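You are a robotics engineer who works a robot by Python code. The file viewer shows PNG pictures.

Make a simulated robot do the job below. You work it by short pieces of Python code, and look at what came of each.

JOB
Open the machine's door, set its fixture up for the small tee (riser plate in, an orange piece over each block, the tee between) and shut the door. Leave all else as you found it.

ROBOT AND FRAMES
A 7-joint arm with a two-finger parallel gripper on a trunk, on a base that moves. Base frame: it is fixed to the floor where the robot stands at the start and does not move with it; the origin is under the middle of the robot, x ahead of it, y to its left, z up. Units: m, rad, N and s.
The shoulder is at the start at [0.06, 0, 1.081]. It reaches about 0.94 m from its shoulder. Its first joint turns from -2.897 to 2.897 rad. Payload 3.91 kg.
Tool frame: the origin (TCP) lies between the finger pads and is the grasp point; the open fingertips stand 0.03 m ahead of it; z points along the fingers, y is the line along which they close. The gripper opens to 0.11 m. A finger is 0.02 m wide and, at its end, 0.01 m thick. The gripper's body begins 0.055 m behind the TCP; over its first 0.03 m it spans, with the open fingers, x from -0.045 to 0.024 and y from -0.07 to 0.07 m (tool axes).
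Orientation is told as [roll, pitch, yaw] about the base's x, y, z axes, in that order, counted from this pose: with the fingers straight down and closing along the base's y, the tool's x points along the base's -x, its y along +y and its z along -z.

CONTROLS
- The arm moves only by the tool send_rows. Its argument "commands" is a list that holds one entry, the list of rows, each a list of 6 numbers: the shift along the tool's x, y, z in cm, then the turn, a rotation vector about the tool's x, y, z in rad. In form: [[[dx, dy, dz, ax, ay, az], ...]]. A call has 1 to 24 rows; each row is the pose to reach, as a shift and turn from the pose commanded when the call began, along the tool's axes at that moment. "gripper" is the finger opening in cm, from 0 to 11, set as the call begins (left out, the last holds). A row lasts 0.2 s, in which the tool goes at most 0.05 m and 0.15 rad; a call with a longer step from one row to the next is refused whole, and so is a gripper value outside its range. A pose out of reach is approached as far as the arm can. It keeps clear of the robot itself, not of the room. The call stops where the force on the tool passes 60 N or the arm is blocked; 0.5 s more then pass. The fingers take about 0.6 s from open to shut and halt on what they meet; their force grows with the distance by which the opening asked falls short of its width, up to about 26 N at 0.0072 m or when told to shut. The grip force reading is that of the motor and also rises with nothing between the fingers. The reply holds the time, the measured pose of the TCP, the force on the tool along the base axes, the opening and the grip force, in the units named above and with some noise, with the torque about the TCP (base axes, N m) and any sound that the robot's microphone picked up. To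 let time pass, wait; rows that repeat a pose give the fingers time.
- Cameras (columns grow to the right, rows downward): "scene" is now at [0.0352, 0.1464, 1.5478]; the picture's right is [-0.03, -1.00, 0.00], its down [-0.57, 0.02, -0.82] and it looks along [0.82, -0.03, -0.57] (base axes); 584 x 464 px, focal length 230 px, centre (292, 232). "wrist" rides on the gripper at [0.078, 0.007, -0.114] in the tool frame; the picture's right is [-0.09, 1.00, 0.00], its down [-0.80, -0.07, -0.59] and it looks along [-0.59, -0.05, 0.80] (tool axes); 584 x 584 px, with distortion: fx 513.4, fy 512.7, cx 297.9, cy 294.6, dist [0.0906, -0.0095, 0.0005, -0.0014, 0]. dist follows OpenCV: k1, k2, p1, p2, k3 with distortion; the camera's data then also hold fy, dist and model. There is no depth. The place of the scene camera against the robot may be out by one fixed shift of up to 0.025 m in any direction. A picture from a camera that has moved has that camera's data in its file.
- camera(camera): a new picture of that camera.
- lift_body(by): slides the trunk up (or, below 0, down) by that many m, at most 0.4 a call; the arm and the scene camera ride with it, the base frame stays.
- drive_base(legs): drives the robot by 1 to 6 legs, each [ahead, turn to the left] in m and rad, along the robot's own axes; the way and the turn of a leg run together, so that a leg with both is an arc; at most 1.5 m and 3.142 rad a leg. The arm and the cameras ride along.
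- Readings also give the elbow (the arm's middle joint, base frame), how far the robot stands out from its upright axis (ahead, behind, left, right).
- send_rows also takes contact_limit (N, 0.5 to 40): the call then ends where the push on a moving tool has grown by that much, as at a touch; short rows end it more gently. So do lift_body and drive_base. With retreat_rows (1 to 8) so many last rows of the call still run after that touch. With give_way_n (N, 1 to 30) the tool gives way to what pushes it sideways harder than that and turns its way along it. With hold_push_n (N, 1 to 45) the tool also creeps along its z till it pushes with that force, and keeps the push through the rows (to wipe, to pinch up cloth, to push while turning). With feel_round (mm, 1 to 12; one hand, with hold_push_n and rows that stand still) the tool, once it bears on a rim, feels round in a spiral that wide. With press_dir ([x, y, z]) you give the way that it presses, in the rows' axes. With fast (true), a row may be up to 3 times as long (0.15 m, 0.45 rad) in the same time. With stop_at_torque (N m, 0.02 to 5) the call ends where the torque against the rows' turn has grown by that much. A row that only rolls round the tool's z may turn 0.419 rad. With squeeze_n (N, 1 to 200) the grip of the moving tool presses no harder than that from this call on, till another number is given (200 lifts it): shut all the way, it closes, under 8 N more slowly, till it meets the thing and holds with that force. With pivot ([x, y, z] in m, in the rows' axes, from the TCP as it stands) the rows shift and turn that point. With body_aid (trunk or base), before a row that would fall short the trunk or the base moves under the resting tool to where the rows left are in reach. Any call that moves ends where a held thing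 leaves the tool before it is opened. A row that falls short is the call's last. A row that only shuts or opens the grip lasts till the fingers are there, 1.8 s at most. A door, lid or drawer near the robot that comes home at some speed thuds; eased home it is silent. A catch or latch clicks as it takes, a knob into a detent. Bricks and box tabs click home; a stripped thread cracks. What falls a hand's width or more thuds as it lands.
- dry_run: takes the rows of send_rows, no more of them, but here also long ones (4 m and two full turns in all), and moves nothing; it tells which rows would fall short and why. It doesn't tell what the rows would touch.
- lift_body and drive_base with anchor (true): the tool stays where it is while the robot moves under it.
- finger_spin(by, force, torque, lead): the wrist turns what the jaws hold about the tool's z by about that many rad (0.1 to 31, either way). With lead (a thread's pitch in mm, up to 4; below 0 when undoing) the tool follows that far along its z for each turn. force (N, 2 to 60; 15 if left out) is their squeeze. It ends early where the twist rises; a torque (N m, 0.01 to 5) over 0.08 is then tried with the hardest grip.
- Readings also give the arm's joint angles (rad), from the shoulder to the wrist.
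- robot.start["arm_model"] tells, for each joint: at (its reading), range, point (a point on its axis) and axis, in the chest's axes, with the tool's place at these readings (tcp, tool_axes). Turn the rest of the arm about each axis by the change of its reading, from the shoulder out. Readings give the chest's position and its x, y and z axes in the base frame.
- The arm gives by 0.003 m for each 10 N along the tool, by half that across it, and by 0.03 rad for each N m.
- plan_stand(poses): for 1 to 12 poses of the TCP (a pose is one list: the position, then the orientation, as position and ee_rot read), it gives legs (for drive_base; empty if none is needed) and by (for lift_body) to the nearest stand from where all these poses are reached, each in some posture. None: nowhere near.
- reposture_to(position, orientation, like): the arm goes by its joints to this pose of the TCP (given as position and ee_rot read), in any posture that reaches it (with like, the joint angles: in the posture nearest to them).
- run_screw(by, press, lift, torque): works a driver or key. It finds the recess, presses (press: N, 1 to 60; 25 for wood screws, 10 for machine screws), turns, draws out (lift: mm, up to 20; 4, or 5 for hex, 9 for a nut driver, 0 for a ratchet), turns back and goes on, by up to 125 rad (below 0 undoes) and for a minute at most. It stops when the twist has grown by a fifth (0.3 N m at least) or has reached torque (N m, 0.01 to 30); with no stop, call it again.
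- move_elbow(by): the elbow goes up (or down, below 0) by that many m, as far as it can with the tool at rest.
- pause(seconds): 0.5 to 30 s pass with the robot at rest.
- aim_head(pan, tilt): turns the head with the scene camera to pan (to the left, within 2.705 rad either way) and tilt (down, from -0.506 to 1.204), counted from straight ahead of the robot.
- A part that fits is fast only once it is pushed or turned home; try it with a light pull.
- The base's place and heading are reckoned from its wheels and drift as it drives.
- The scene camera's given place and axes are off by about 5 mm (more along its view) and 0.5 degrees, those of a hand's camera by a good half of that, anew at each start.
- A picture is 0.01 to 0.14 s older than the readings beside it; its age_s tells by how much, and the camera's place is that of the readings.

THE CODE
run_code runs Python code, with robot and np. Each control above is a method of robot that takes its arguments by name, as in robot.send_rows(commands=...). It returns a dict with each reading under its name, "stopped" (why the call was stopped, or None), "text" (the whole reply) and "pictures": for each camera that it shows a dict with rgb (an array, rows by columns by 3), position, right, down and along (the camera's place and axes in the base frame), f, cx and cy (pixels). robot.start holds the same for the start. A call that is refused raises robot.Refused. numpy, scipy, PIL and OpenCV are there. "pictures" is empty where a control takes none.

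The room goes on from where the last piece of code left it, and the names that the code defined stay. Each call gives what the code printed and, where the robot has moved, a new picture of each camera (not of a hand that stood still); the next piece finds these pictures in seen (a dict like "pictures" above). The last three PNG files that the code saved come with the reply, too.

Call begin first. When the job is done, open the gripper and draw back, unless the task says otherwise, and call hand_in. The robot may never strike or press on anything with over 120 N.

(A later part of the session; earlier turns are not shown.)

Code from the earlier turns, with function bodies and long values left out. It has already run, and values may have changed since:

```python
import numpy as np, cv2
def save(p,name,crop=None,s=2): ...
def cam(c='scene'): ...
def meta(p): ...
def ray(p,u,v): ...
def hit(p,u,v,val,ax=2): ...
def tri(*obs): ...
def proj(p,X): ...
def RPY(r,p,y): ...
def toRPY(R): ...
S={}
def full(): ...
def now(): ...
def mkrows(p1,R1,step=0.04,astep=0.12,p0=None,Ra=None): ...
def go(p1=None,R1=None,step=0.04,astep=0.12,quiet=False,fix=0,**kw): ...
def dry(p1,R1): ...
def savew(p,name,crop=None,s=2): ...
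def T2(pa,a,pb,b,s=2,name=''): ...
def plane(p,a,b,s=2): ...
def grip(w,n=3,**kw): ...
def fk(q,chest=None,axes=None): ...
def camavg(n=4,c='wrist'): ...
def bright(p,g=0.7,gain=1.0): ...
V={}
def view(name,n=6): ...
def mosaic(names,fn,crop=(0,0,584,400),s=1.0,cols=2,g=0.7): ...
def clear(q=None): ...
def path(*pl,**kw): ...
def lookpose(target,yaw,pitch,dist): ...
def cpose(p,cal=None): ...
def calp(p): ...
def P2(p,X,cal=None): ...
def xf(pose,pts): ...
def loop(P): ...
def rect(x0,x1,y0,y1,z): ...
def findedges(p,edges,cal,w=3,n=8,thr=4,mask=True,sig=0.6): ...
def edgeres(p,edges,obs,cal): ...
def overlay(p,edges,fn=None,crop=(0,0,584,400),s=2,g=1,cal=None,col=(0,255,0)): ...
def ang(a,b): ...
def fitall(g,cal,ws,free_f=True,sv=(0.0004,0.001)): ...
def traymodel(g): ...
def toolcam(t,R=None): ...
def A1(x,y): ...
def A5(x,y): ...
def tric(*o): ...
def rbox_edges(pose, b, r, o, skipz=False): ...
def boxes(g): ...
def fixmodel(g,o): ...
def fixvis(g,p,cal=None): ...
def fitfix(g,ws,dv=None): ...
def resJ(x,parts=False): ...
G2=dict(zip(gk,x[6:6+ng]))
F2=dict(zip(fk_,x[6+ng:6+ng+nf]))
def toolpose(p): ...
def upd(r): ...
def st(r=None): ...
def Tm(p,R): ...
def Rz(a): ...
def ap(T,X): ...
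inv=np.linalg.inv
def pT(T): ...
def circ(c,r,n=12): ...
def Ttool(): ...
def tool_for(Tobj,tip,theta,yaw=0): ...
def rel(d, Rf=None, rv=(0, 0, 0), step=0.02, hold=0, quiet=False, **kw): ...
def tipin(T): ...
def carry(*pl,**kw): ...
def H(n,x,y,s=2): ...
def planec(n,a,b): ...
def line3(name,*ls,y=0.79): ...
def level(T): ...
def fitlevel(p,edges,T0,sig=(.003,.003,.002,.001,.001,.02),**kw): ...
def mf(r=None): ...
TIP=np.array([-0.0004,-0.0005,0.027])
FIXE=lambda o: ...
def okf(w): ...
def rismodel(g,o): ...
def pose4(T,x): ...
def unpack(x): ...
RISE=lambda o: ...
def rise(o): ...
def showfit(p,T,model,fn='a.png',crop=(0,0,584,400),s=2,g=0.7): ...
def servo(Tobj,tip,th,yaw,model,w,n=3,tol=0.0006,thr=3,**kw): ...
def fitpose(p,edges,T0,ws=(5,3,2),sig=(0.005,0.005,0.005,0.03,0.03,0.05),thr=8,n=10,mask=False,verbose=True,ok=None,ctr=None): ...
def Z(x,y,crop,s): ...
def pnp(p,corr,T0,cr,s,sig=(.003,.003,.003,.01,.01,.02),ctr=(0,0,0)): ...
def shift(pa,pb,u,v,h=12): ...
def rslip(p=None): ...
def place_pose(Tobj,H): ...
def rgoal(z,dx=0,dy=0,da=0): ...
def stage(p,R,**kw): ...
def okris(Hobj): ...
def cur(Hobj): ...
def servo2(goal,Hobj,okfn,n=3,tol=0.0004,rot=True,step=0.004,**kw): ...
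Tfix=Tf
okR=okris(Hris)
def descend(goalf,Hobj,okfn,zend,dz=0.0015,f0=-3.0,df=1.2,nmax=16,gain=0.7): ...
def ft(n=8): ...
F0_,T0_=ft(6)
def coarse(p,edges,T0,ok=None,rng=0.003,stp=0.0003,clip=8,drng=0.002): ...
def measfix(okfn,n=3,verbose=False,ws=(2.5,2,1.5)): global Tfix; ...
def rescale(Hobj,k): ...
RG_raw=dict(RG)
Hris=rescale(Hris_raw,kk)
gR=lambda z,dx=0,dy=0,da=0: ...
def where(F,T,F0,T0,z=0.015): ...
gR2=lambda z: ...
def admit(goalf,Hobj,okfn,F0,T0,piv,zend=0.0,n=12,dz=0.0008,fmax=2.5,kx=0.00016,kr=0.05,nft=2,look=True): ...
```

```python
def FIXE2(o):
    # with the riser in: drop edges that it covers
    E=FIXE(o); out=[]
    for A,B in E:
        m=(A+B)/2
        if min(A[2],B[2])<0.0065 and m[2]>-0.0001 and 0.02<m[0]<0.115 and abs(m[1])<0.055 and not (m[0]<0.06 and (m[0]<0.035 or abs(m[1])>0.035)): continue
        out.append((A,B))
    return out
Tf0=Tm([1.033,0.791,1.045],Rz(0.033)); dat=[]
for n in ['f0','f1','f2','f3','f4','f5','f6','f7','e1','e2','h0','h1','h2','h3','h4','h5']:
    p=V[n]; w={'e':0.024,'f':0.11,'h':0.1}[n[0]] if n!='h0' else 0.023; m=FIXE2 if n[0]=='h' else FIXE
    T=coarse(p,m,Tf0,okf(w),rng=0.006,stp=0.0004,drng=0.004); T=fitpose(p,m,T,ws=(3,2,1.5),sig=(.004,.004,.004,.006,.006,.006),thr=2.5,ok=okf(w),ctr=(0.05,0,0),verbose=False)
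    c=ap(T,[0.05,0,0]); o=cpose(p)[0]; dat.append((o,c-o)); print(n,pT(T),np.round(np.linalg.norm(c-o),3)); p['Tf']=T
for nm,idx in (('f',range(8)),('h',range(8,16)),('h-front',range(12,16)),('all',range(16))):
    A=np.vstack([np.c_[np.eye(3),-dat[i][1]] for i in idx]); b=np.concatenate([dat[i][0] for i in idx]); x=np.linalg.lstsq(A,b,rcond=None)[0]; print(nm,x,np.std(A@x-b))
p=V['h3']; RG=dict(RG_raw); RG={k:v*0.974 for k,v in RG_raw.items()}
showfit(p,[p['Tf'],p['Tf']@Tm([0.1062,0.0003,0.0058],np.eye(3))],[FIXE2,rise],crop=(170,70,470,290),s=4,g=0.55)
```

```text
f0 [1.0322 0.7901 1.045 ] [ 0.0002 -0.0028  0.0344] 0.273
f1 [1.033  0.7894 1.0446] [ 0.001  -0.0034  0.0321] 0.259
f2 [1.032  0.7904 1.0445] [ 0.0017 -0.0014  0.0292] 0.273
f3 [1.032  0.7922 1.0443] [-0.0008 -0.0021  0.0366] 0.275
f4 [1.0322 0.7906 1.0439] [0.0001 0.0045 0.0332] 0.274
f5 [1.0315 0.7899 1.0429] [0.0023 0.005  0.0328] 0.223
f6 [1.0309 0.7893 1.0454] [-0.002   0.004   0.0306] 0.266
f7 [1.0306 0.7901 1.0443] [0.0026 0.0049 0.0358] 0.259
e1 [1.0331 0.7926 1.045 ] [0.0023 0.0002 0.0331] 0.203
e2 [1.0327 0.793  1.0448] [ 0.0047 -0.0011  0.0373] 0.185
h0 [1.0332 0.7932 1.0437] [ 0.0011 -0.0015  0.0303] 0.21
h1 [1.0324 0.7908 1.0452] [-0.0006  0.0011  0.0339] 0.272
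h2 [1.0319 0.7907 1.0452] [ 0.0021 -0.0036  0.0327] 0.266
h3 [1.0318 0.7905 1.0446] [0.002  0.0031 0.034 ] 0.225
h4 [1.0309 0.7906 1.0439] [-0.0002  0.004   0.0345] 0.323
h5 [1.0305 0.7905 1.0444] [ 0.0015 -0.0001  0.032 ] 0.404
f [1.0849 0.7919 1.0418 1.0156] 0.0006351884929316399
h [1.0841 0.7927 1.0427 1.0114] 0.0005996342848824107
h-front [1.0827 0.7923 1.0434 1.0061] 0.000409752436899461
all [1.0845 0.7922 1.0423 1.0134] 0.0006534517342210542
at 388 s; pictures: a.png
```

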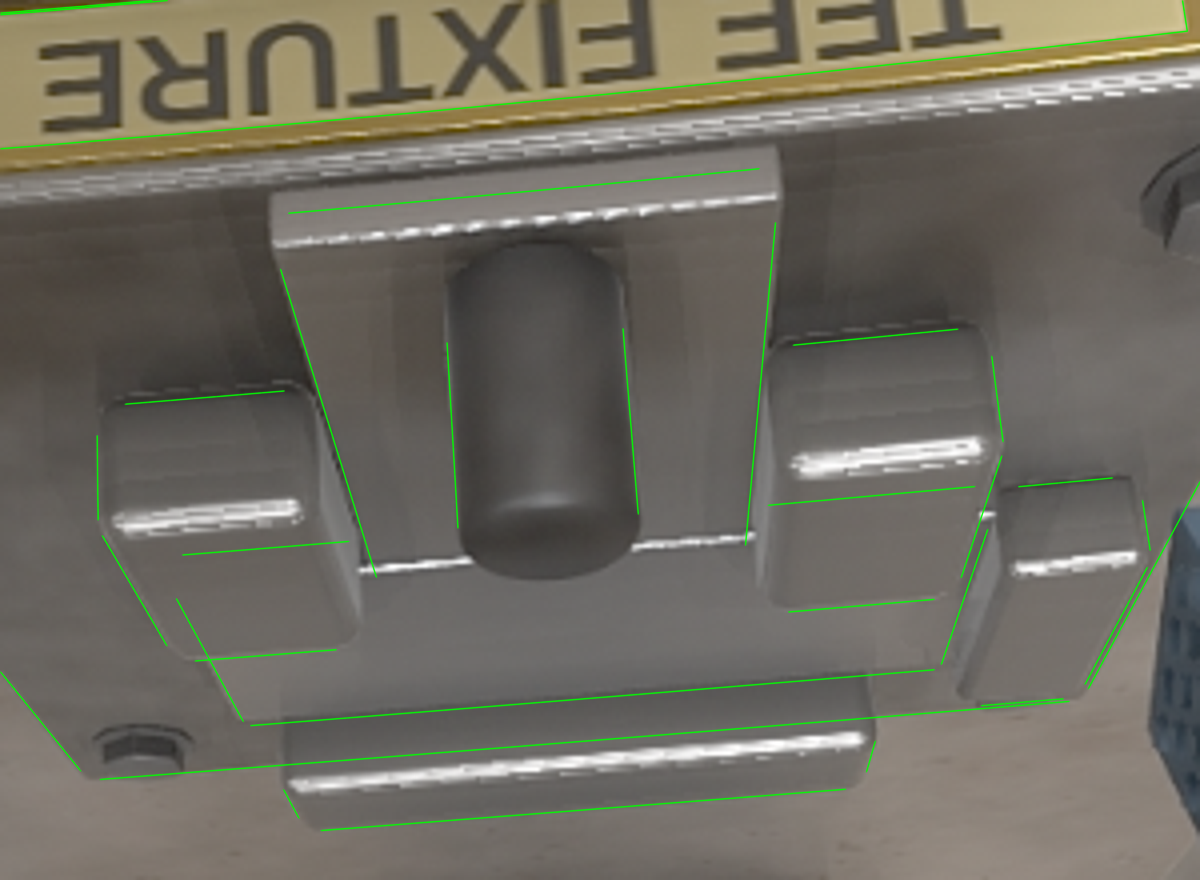

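```python
F2raw=dict(F2)
for k in F2:
    if k not in('x','y','z','a'): F2[k]=F2raw[k]*1.01
Tfix=Tm([1.0335,0.791,1.0432],Rz(0.033))
path(([0.74,0.77,1.16],RPY(0,-0.2,-0.3)),([0.69,0.55,1.12],RPY(0,-0.2,-0.7)),([0.64,0.33,1.10],RPY(0,-0.2,-0.8)),gripper=11)
robot.aim_head(pan=-1.1,tilt=0.7)
path(lookpose([0.70,0.03,0.93],-0.8,-0.15,0.27)); view('u0',3)
path(lookpose([0.70,0.02,0.93],-0.1,-0.25,0.26)); view('u1',3)
path(lookpose([0.70,0.03,0.93],-1.5,-0.2,0.26)); view('u2',3)
path(lookpose([0.69,0.16,0.93],-0.7,-0.4,0.24)); view('u3',3)
mosaic(['u0','u1','u2','u3'],'a.png',g=0.9)
```

```text
[0.7412 0.7678 1.1615] [-0.002 -0.205 -0.3  ] q [1.6, 0.438, 2.436, 1.895, -0.468, 1.51, 1.182] el [0.4673, 0.5198, 1.3168] F [0.8, 1.1, -0.1] w 0.1101 {'door': 0.115, 'handle': 0.127, 'pad': 0.325, 'brk': 0.316}
[0.6881 0.5521 1.1186] [-0.002 -0.192 -0.697] q [1.962, 0.857, 2.459, 2.131, -0.688, 1.667, 1.278] el [0.3662, 0.3996, 1.2304] F [0.1, 0.0, -0.2] w 0.1101 {'door': 0.098, 'handle': 0.08, 'pad': 0.422, 'brk': 0.392}
[0.6417 0.3288 1.102 ] [ 0.    -0.206 -0.803] q [2.25, 0.993, 2.175, 1.934, -0.935, 1.676, 0.745] el [0.2794, 0.3962, 1.1865] F [0.0, 0.3, -0.2] w 0.1101 {'door': 0.147, 'handle': 0.208, 'pad': 0.581, 'brk': 0.545}
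[0.6619 0.0672 1.0561] [ 0.004 -0.146 -0.798] q [1.815, 1.126, 1.73, 1.073, -1.257, 1.761, 0.143] el [0.4016, 0.3135, 1.127] F [-0.2, 1.1, -0.6] w 0.1101 {'door': 0.123, 'handle': 0.412, 'pad': 0.639, 'brk': 0.67}
[0.6468 0.0266 1.0433] [-0.001 -0.25  -0.1  ] q [1.775, 1.213, 1.784, 0.855, -1.251, 1.772, -0.705] el [0.4133, 0.2992, 1.0982] F [0.3, -0.5, 0.0] w 0.1101 {'door': 0.15, 'handle': 0.422, 'pad': 0.639, 'brk': 0.67}
[0.6961 0.0835 1.0449] [-0.001 -0.198 -1.499] q [1.778, 1.059, 1.616, 1.19, -1.267, 1.677, 0.946] el [0.4179, 0.3252, 1.1533] F [-0.7, 0.0, -0.7] w 0.1101 {'door': 0.078, 'handle': 0.387, 'pad': 0.638, 'brk': 0.665}
[0.6458 0.1955 1.0193] [-0.004 -0.403 -0.702] q [2.225, 1.208, 1.957, 1.88, -1.283, 1.443, 0.471] el [0.2621, 0.3575, 1.1109] F [-0.5, -0.9, -0.1] w 0.1101 {'door': 0.156, 'handle': 0.343, 'pad': 0.638, 'brk': 0.655}
at 406 s; pictures: scene, wrist, a.png
```

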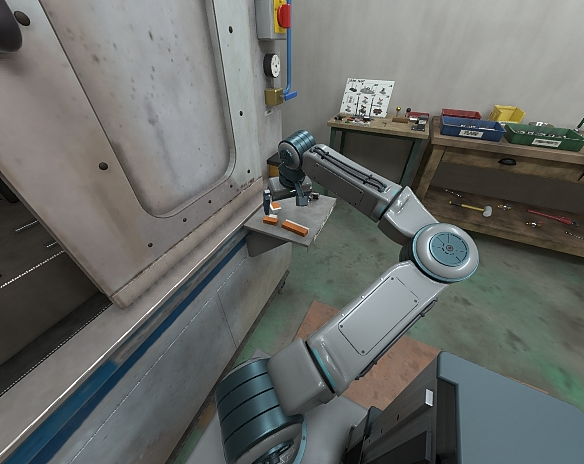

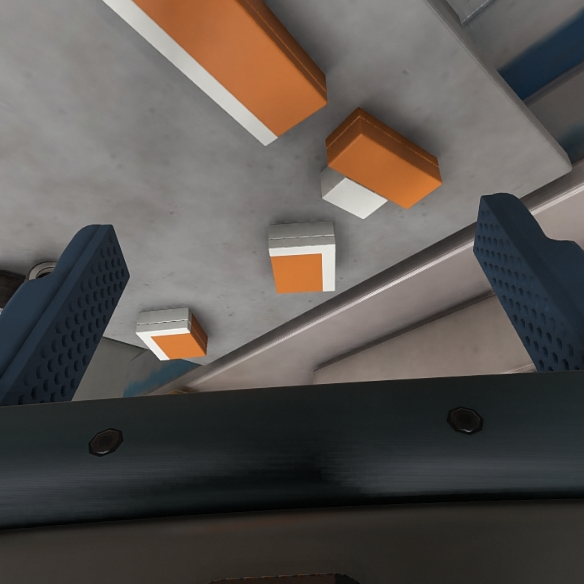

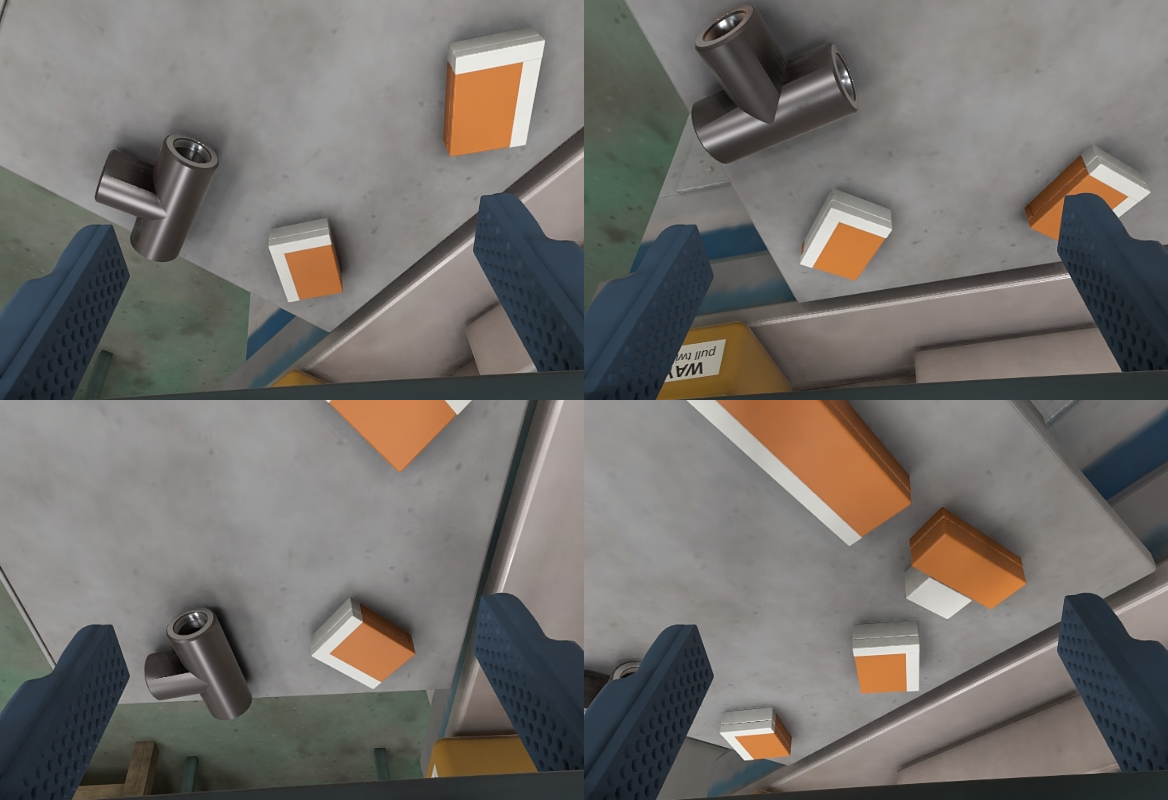

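```python
HC=0.0163
def boxedges(o,x0,x1,y0,y1,h=HC,skip=()):
    E=[]; top=rect(x0,x1,y0,y1,0)
    vis={'y0':o[1]<y0,'x1':o[0]>x1,'y1':o[1]>y1,'x0':o[0]<x0}; nm=['y0','x1','y1','x0']
    for i,k in enumerate(nm):
        if k in skip: continue
        A,B=np.array(top[i]),np.array(top[(i+1)%4]); E.append((A,B))
        if vis[k]: E.append((A-[0,0,h],B-[0,0,h]))
        if vis[k]!=vis[nm[i-1]] and nm[i-1] not in skip: E.append((A,A-[0,0,h]))
    return E
def capB(o): return boxedges(o,-0.0172,0.0134,-0.0445,0.0445)+[((-0.0104,-0.0445,0),(-0.0104,0.0445,0))]
def capL(o): return boxedges(o,-0.0208,0.0249,-0.0193,0.0151)+[((-0.0208,-0.0121,0),(0.0178,-0.0121,0)),((0.0178,-0.0121,0),(0.0178,0.0151,0))]
def capR(o): return boxedges(o,-0.0208,0.0249,-0.0151,0.0193)+[((-0.0208,0.0121,0),(0.0178,0.0121,0)),((0.0178,0.0121,0),(0.0178,-0.0151,0))]
def capE(o):
    E=boxedges(o,-0.02435,0.02435,-0.0091,0.0121)
    if o[1]<-0.0091: E=[e for e in E if not (abs(e[0][1]+0.0091)<1e-6 and abs(e[1][1]+0.0091)<1e-6 and e[0][2]<-0.01 and e[1][2]<-0.01)]
    return E+boxedges(o,-0.01345,0.01255,-0.0256,-0.0091,skip=('y1',))
g=G2; cz=0.9365
TB=Tm([g['lx'],g['ly'],cz],Rz(g['la']))@Tm([-0.0445,0.0172,0],Rz(np.pi/2))
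TL=Tm([g['ax'],g['ay'],cz],Rz(g['aa']))@Tm([0.0249,-0.0193,0],Rz(np.pi))
TE=Tm([g['ex'],g['ey'],cz],Rz(g['ea']))@Tm([-0.02435,0.0091,0],np.eye(3))
cR=[tric((V['u0'],269,246),(V['u1'],247,205),(V['u2'],311,254))[0],tric((V['u0'],289,302),(V['u1'],216,265),(V['u2'],374,288))[0]]; print(cR)
a=ang(cR[1],cR[0]); TR=Tm(np.r_[cR[0][:2],cz],Rz(a))@Tm([-0.0249,-0.0193,0],np.eye(3))
def fitobj(p,m,T,w=0.11,thr=6,verbose=True,rng=0.003,sig=(.002,.002,.002,.002,.002,.02)):
    T=coarse(p,m,level(T),okf(w),rng=rng,clip=25); return fitpose(p,m,T,ws=(3,2,1.5),sig=sig,thr=thr,ok=okf(w),verbose=verbose)
for n in('u0','u1','u2'): print(n,pT(fitobj(V[n],capR,TR)))
TR=fitobj(V['u0'],capR,TR)
for n in('u3','t3','t5','t6','t7'):
    print(n,[pT(fitobj(V[n],m,T,verbose=False))[:26] for m,T in((capB,TB),(capE,TE),(capL,TL))])
p=V['u3']; showfit(p,[fitobj(p,capB,TB),fitobj(p,capE,TE),fitobj(p,capL,TL)],[capB,capE,capL],'a.png',(200,40,470,310),4,0.8)
p=V['u0']; showfit(p,TR,capR,'b.png',(60,110,380,320),3.5,0.8)
e1=tric((V['u0'],192,152),(V['u1'],261,77),(V['u2'],191,224),(V['t0'],102,176)); e2=tric((V['u1'],142,27),(V['t0'],21,137)); print(e1,e2)
```

```text
[array([ 0.7049, -0.0069,  0.936 ]), array([ 0.7417, -0.0343,  0.9372])]
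fit n 94 med 0.23 d [-0.0002  0.0001 -0.0009 -0.      0.0002 -0.0085]
u0 [ 0.737  -0.0075  0.9352] [-0.      0.0002  2.4923]
fit n 96 med 0.29 d [-0.0003 -0.0002 -0.0008 -0.0001  0.0002 -0.0048]
u1 [ 0.7381 -0.0075  0.9358] [-0.0001  0.0002  2.496 ]
fit n 96 med 0.16 d [-0.0002  0.0004 -0.0005 -0.      0.0002 -0.0049]
u2 [ 0.7359 -0.0079  0.9356] [-0.      0.0002  2.4959]
fit n 94 med 0.23 d [-0.0002  0.0001 -0.0009 -0.      0.0002 -0.0085]
u3 ['[0.6148 0.1914 0.9369] [-0', '[0.7074 0.1908 0.9359] [-0', '[0.7344 0.1137 0.9363] [0.']
t3 ['[0.6142 0.1926 0.9367] [0.', '[0.7055 0.1918 0.936 ] [-0', '[0.7327 0.1148 0.936 ] [-0']
t5 ['[0.6154 0.192  0.9363] [-0', '[0.708  0.1914 0.9355] [-0', '[0.7342 0.1148 0.9362] [ 0']
t6 ['[0.6154 0.1922 0.9364] [-0', '[0.707  0.1921 0.9363] [ 0', '[0.7346 0.1153 0.9362] [-0']
t7 ['[0.6152 0.1934 0.9375] [-0', '[0.7071 0.1933 0.937 ] [ 0', '[0.7343 0.1163 0.9369] [-0']
fit n 44 med 0.26 d [ 0.0001  0.0005  0.0008 -0.      0.0001  0.0029]
fit n 128 med 0.27 d [ 0.0004 -0.0005 -0.0003 -0.0001 -0.0003 -0.0032]
fit n 85 med 0.14 d [-0.0004 -0.0001 -0.0006  0.      0.0001  0.0038]
(array([0.6429, 0.0151, 0.9351]), [0.0004, 0.0001, 0.0004, 0.0008]) (array([ 0.616 , -0.022 ,  0.9378]), [0.0002, 0.0002])
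at 406 s; pictures: a.png, b.png
```

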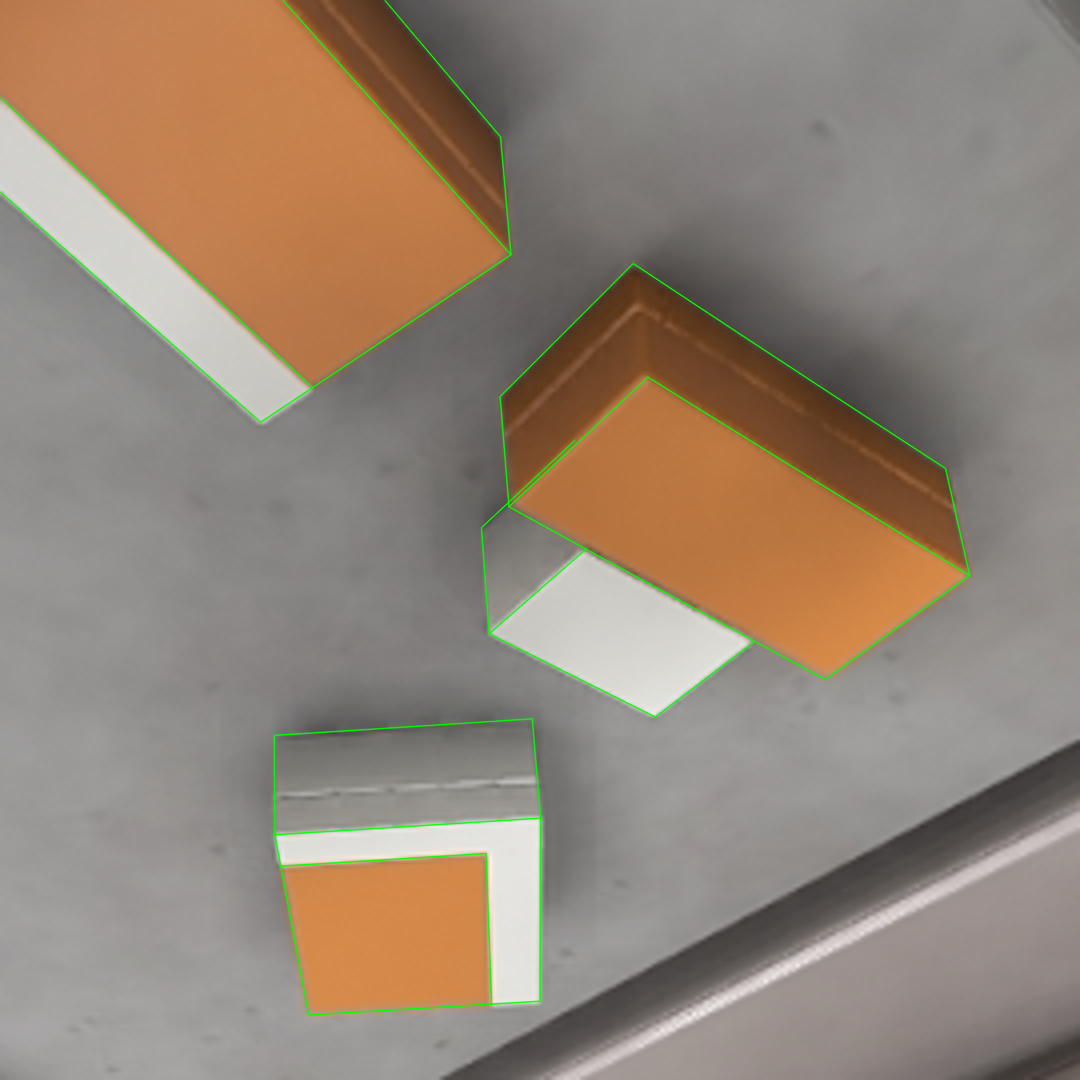

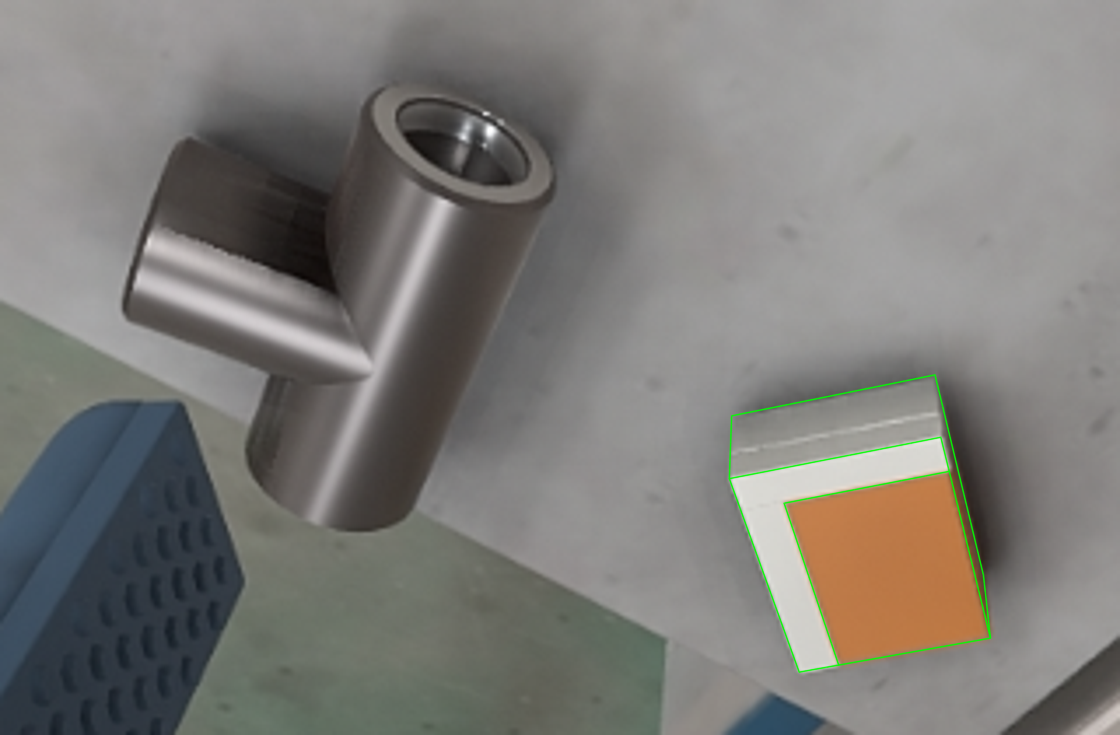

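```python
TB=fitobj(V['t3'],capB,TB); TE=fitobj(V['u3'],capE,TE); TL=fitobj(V['u3'],capL,TL)
thB=0.70; tipB=np.array([0.003,0,-0.0075])
pz,Rz_=tool_for(TB,tipB+[0,0,0.05],thB); print(pz,toRPY(Rz_))
path(([0.62,0.17,1.06],RPY(0,-0.3,0.4)),gripper=9.9)
dry(pz,Rz_)
```

```text
fit n 80 med 0.22 d [ 0.0002  0.0002 -0.      0.      0.0001 -0.0047]
fit n 128 med 0.27 d [ 0.0004 -0.0005 -0.0003 -0.0001 -0.0003 -0.0032]
fit n 85 med 0.14 d [-0.0004 -0.0001 -0.0006  0.      0.0001  0.0038]
[0.612  0.1781 0.9996] [ 0.     -0.6999  1.4577]
[0.6161 0.1707 1.0601] [ 0.003 -0.304  0.402] q [2.112, 1.197, 1.927, 1.459, -0.965, 1.751, -0.853] el [0.2994, 0.3351, 1.1106] F [-0.8, -0.1, -0.4] w 0.099 {'door': 0.183, 'handle': 0.418, 'pad': 0.638, 'brk': 0.669}
every row is in reach
at 409 s; pictures: scene, wrist
```

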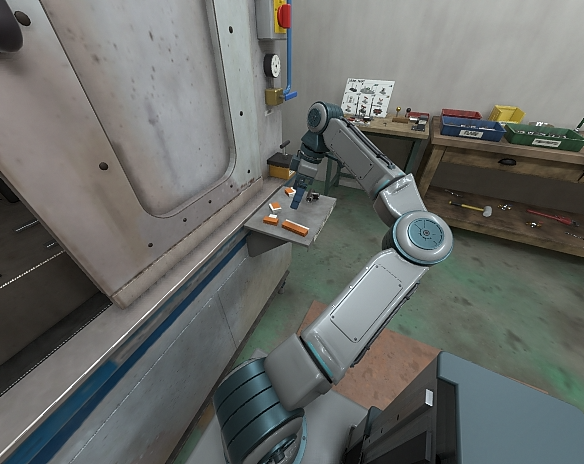

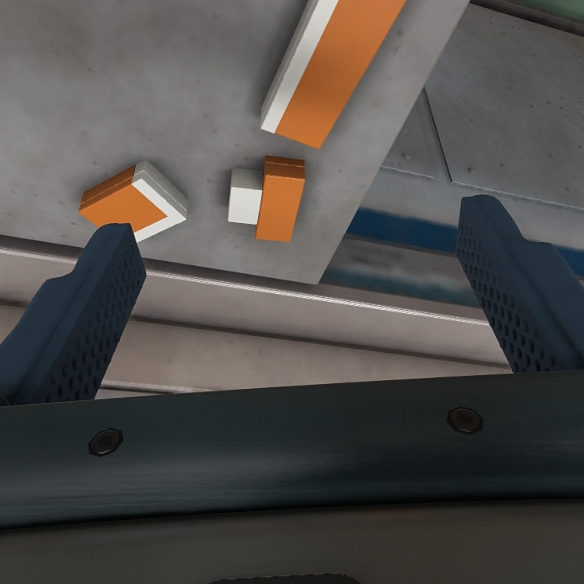

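```python
path((pz+[0,0,0.03],Rz_),(pz,Rz_))
dry(*tool_for(TB,tipB,thB))
p=view('b0',3); TB=fitobj(p,capB,TB,0.099); print(pT(TB),tipin(TB)); showfit(p,TB,capB,g=0.9)
save(cam(),'b.png',(250,90,400,250),7)
```

```text
[0.6154 0.1778 1.0275] [-0.003 -0.705  1.461] q [1.829, 0.948, 1.14, 1.096, -0.295, 2.012, -2.238] el [0.4009, 0.3376, 1.1666] F [0.4, 0.1, -0.1] w 0.099 {'door': 0.167, 'handle': 0.39, 'pad': 0.638, 'brk': 0.666}
[0.6119 0.1752 1.0006] [ 0.002 -0.693  1.458] q [1.847, 0.967, 1.127, 1.155, -0.323, 1.946, -2.253] el [0.3926, 0.3351, 1.1622] F [0.0, 0.1, -0.9] w 0.099 {'door': 0.169, 'handle': 0.397, 'pad': 0.638, 'brk': 0.668}
every row is in reach
fit n 70 med 0.25 d [-0.0005  0.      0.0006  0.0001  0.0002  0.0046]
[0.615  0.1893 0.937 ] [0.0001 0.0002 1.4623] (array([0.0029, 0.0012, 0.0434]), array([ 0.0015, -0.6938, -0.0043]))
at 412 s; pictures: scene, wrist, a.png, b.png
```

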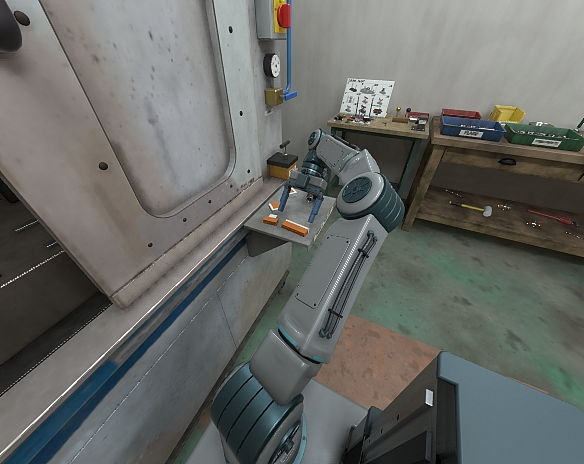

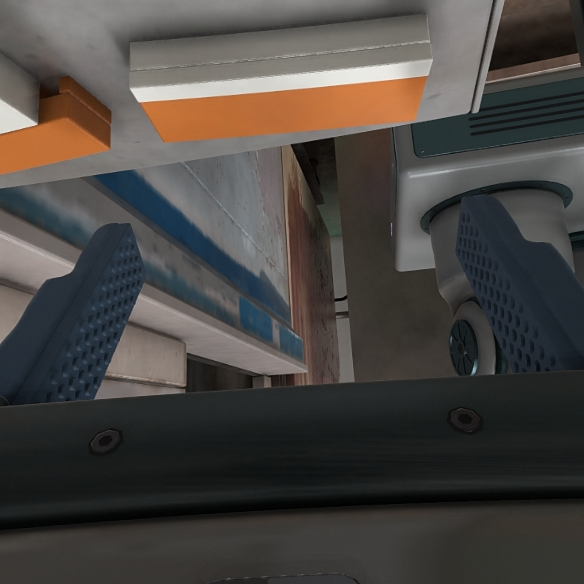

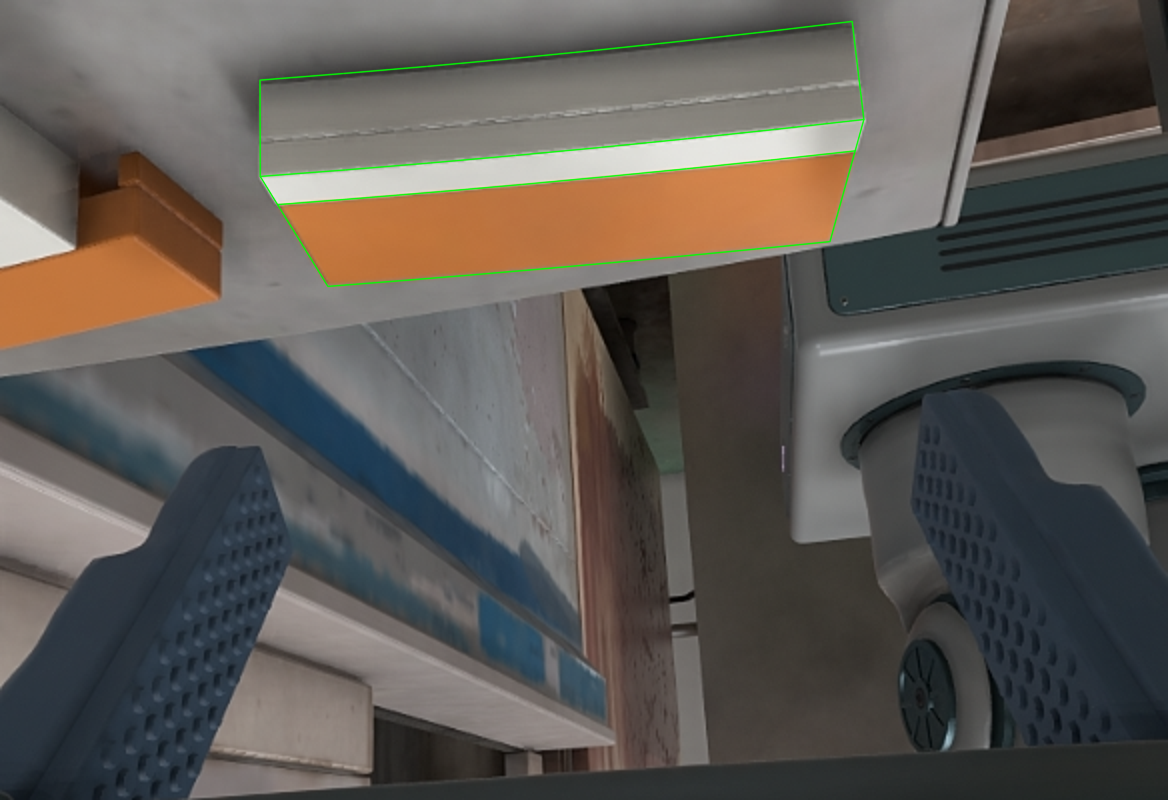

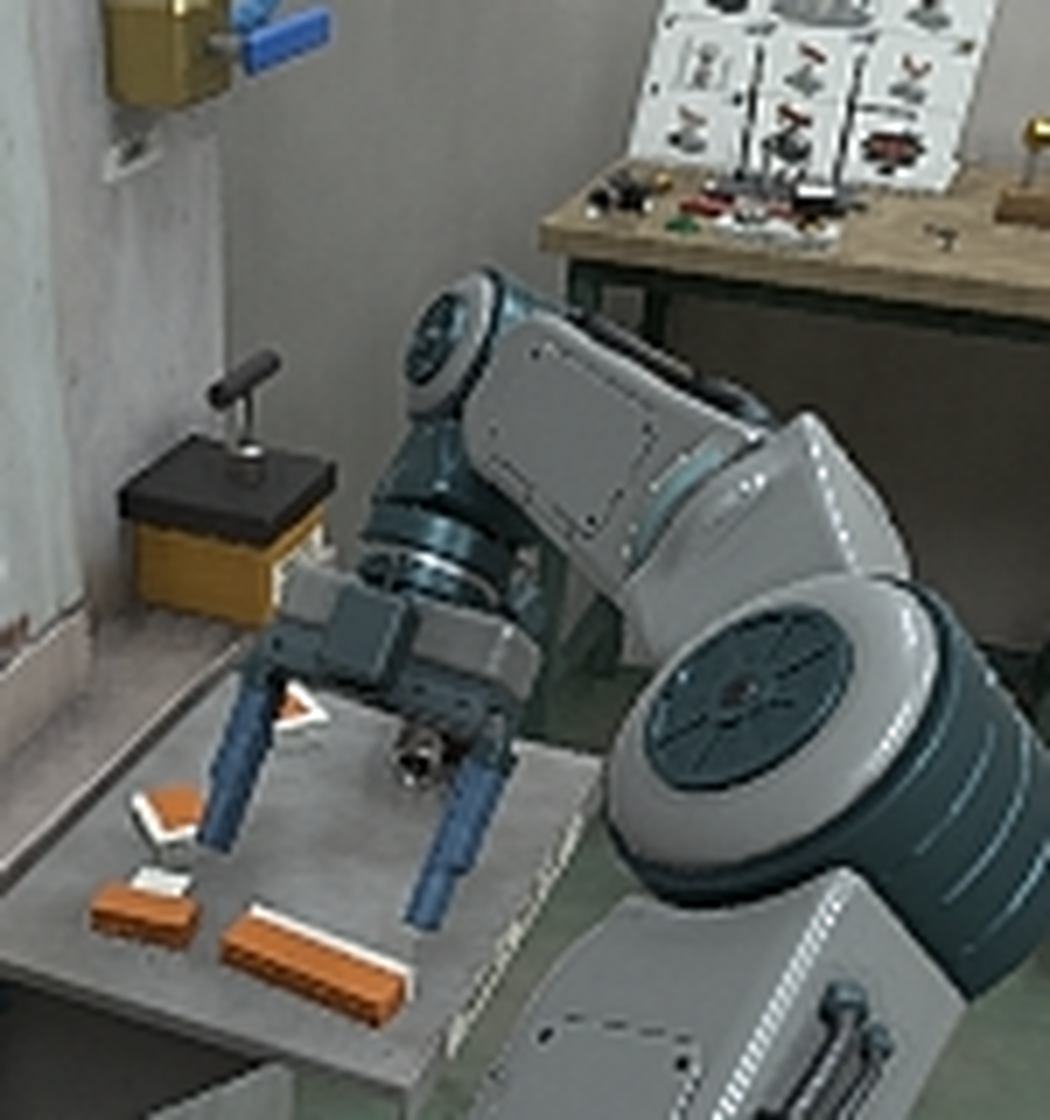

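```python
def servo_grasp(T,m,tip,th,w,n=2,tol=0.0007,yaw=0,**kw):
    for k in range(n):
        T=level(T); r=go(*tool_for(T,tip,th,yaw),quiet=True,step=0.004,**kw)
        p=view('cur',2); T=fitobj(p,m,T,w,verbose=False); e=tipin(T); print('servo',e[0]-tip,e[1]-[0,-th,yaw],r['stopped'],mf())
        if r['stopped'] or np.linalg.norm(e[0]-tip)<tol: break
    return T
TB=servo_grasp(TB,capB,tipB+[0,0,0.02],thB,0.099,n=1,contact_limit=4)
TB=servo_grasp(TB,capB,tipB,thB,0.099,n=2,contact_limit=3.5)
showfit(V['cur'],TB,capB,g=0.9)
```

```text
servo [ 0.0004  0.0011 -0.0008] [ 0.0091 -0.0006 -0.0086] None [-0.3  -0.6   0.06]
servo [ 0.0004  0.0009 -0.0014] [-0.001  -0.0045  0.0037] None [ 0.12  0.25 -0.17]
servo [-0.0003 -0.0005  0.0006] [-0.0072  0.0026  0.009 ] None [-0.14  0.11  0.51]
at 418 s; pictures: scene, wrist, a.png
```

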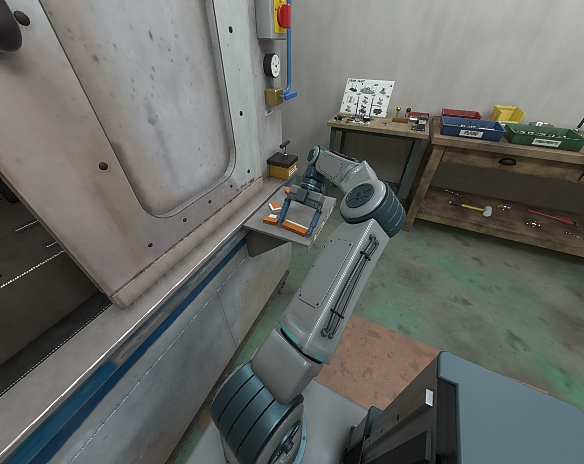

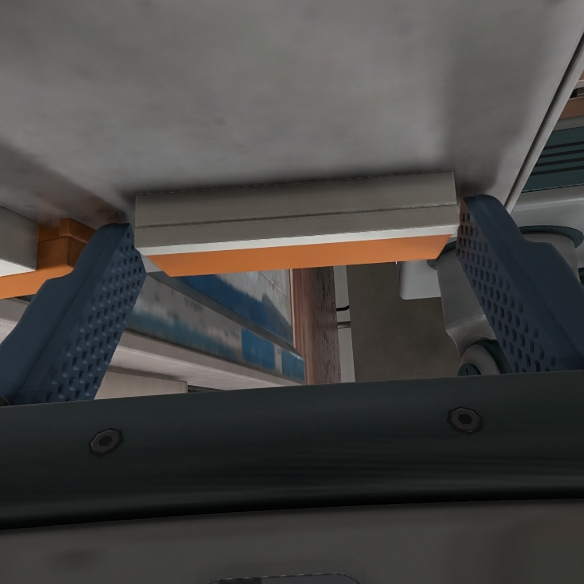

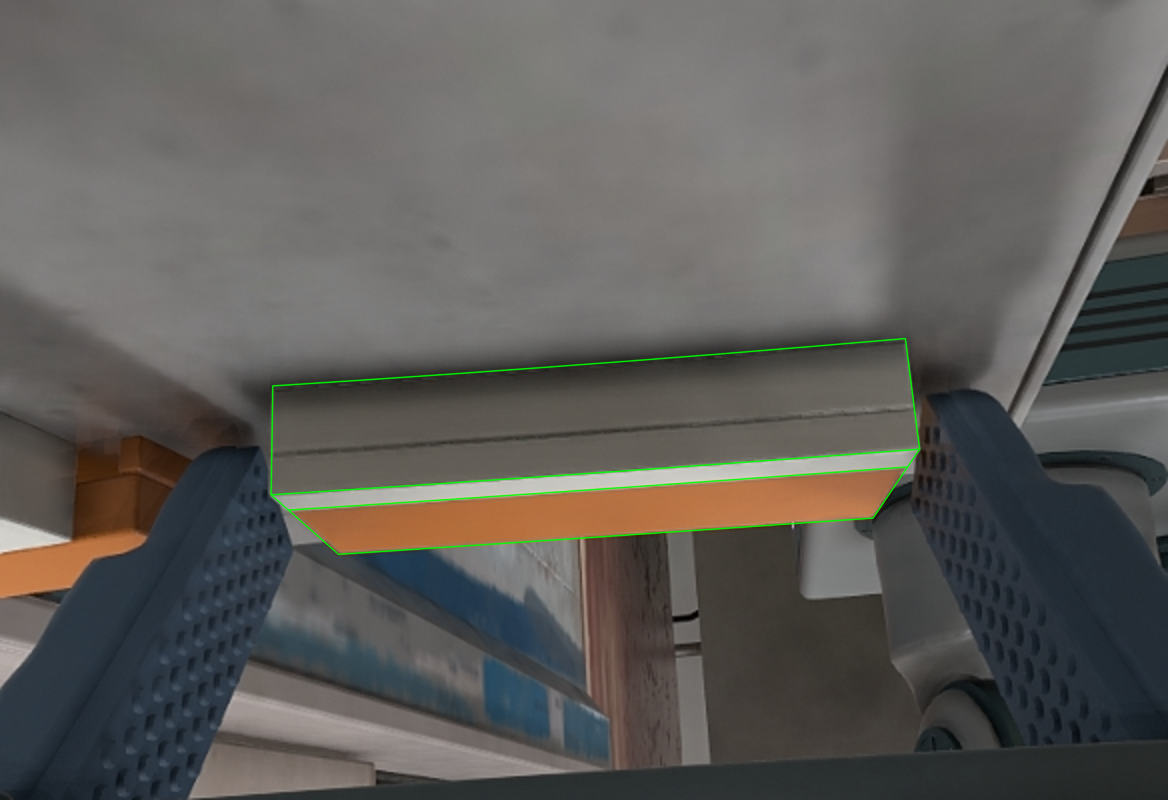

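```python
grip(0,4)
wB=S['r']['grip_width']
p=view('b1',4); TB=fitobj(p,capB,TB,wB); HB=inv(Ttool())@TB; print(tipin(TB))
rel([0,0,0.012],step=0.003); rel([0,0,0.04],step=0.01)
def inhand(m,Hobj,w,name='cur',n=4):
    p=view(name,n); T=fitpose(p,m,Ttool()@Hobj,ws=(3,2,1.5),sig=(.001,.001,.001,.005,.01,.005),thr=6,ok=okf(w)); H2=inv(Ttool())@T; print('tip in obj',ap(inv(H2),TIP),'obj',pT(T),'F',mf()); return H2
HB=inhand(capB,HB,wB,'b2'); showfit(V['b2'],Ttool()@HB,capB,crop=(100,140,500,320),s=3,g=0.9)
```

```text
t 418.9 p [0.6113 0.1755 0.9514] rpy [-0.007 -0.697  1.462] F [0.1, 0.0, -0.2] T [-0.01, 0.0, 0.01] w 0.0879 gf 26.3 stop None
  >> mean force: [-0.07, -0.07, -0.13]
fit n 39 med 0.27 d [ 0.0002  0.0001 -0.0003 -0.0001  0.0003  0.0028]
(array([ 0.0036,  0.    , -0.0074]), array([-0.0066, -0.6975,  0.0053]))
t 420.9 p [0.6145 0.175  0.9633] rpy [-0.007 -0.697  1.464] F [-0.6, -0.5, -0.8] T [0.01, -0.02, -0.01] w 0.0879 gf 25.6 stop None
t 422.1 p [0.6135 0.1755 1.0031] rpy [-0.008 -0.698  1.464] F [-0.2, 0.1, -1.4] T [0.01, 0.0, 0.03] w 0.0879 gf 25.2 stop None
fit n 42 med 0.17 d [ 0.0001  0.     -0.      0.      0.0045 -0.0001]
tip in obj [ 0.0035  0.     -0.0074] obj [0.6155 0.1892 0.9901] [-0.0017  0.0062  1.4568] F [-0.29 -0.22 -0.79]
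at 423 s; pictures: scene, wrist, a.png
```

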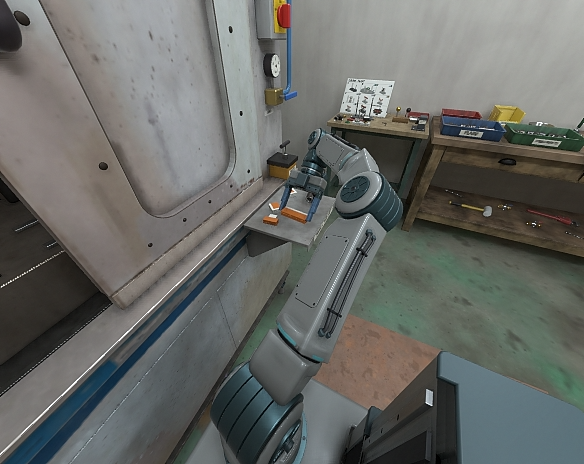

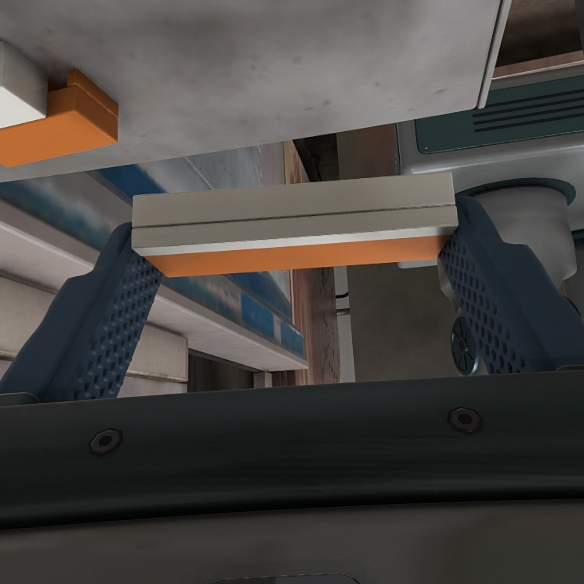

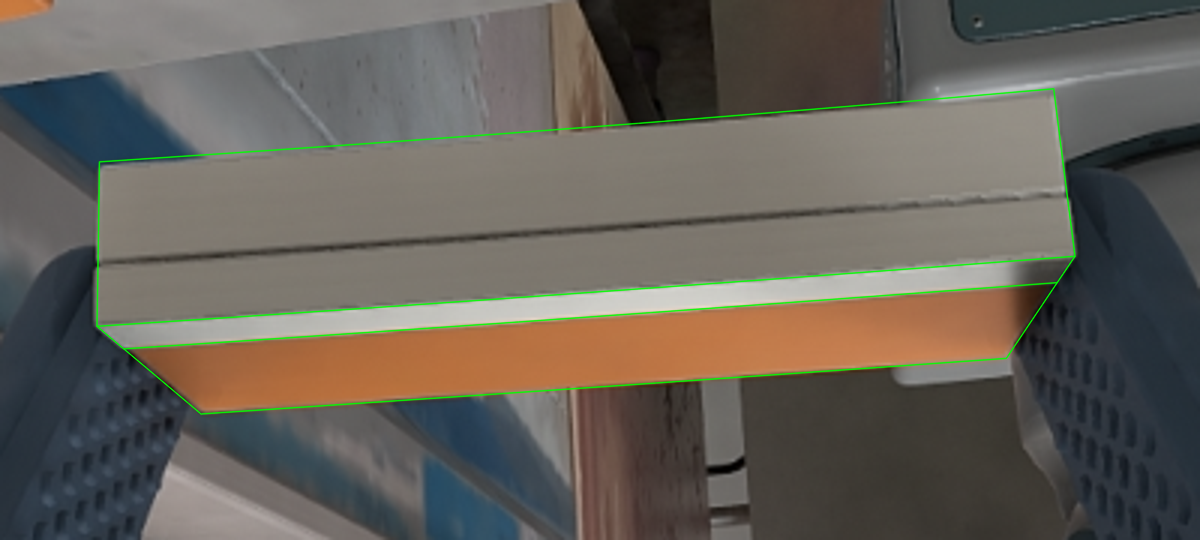

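```python
HC=0.016
def boxedges_h(o,*a,**k): return _be(o,*a,h=HC,**k)
_be=boxedges; boxedges=boxedges_h
def to_fixture(th):
    carry(([0.64,0.33,1.10],RPY(0,-0.3,-0.5)),([0.69,0.55,1.12],RPY(0,-0.25,-0.5)))
    robot.aim_head(pan=-0.15,tilt=0.55)
    carry(([0.74,0.77,1.15],RPY(0,-0.3,-0.2)),([0.90,0.79,1.14],RPY(0,-th,0.033)))
carry(([0.62,0.19,1.08],RPY(0,-0.4,0.6)))
to_fixture(thB)
HB=inhand(capB,HB,wB,'b3')
```

```text
[0.6196 0.1909 1.0811] [ 0.004 -0.398  0.602] q [2.063, 0.55, 1.082, 1.428, -0.084, 1.471, -1.637] el [0.3764, 0.4506, 1.2771] F [-1.2, -0.3, -0.4] w 0.0879 {'door': 0.182, 'handle': 0.339, 'pad': 0.637, 'brk': 0.649}
[0.6409 0.3327 1.0989] [ 0.005 -0.3   -0.504] q [2.372, -0.351, 0.97, 1.979, 0.56, 1.223, -1.063] el [0.5475, 0.7065, 1.3223] F [0.0, 0.1, -0.7] w 0.0879 {'door': 0.156, 'handle': 0.134, 'pad': 0.472, 'brk': 0.444}
[0.6897 0.5469 1.1237] [-0.002 -0.252 -0.498] q [1.979, -0.911, 0.648, 2.147, 0.71, 1.613, -0.916] el [0.5794, 0.906, 1.2205] F [-0.4, -0.3, -0.7] w 0.0879 {'door': 0.104, 'handle': 0.09, 'pad': 0.415, 'brk': 0.396}
[0.7384 0.773  1.1477] [ 0.    -0.303 -0.202] q [1.447, -1.065, 0.714, 1.986, 0.831, 1.726, -0.489] el [0.4369, 0.9727, 1.1695] F [-0.3, -1.0, -0.8] w 0.0879 {'door': 0.125, 'handle': 0.172, 'pad': 0.335, 'brk': 0.334}
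[0.9014 0.7865 1.137 ] [ 0.002 -0.697  0.035] q [1.6, -1.014, 0.991, 1.93, 1.271, 1.281, -0.705] el [0.4923, 0.9693, 1.1774] F [0.1, -0.2, -0.2] w 0.0879 {'door': 0.09, 'handle': 0.17, 'pad': 0.207, 'brk': 0.232}
fit n 46 med 0.14 d [ 0.0001 -0.      0.      0.0002  0.0034 -0.0002]
tip in obj [ 0.0034  0.0001 -0.0074] obj [0.9153 0.7865 1.1239] [0.0051 0.0084 0.0333] F [ 0.22 -0.13 -0.74]
at 437 s; pictures: scene, wrist
```

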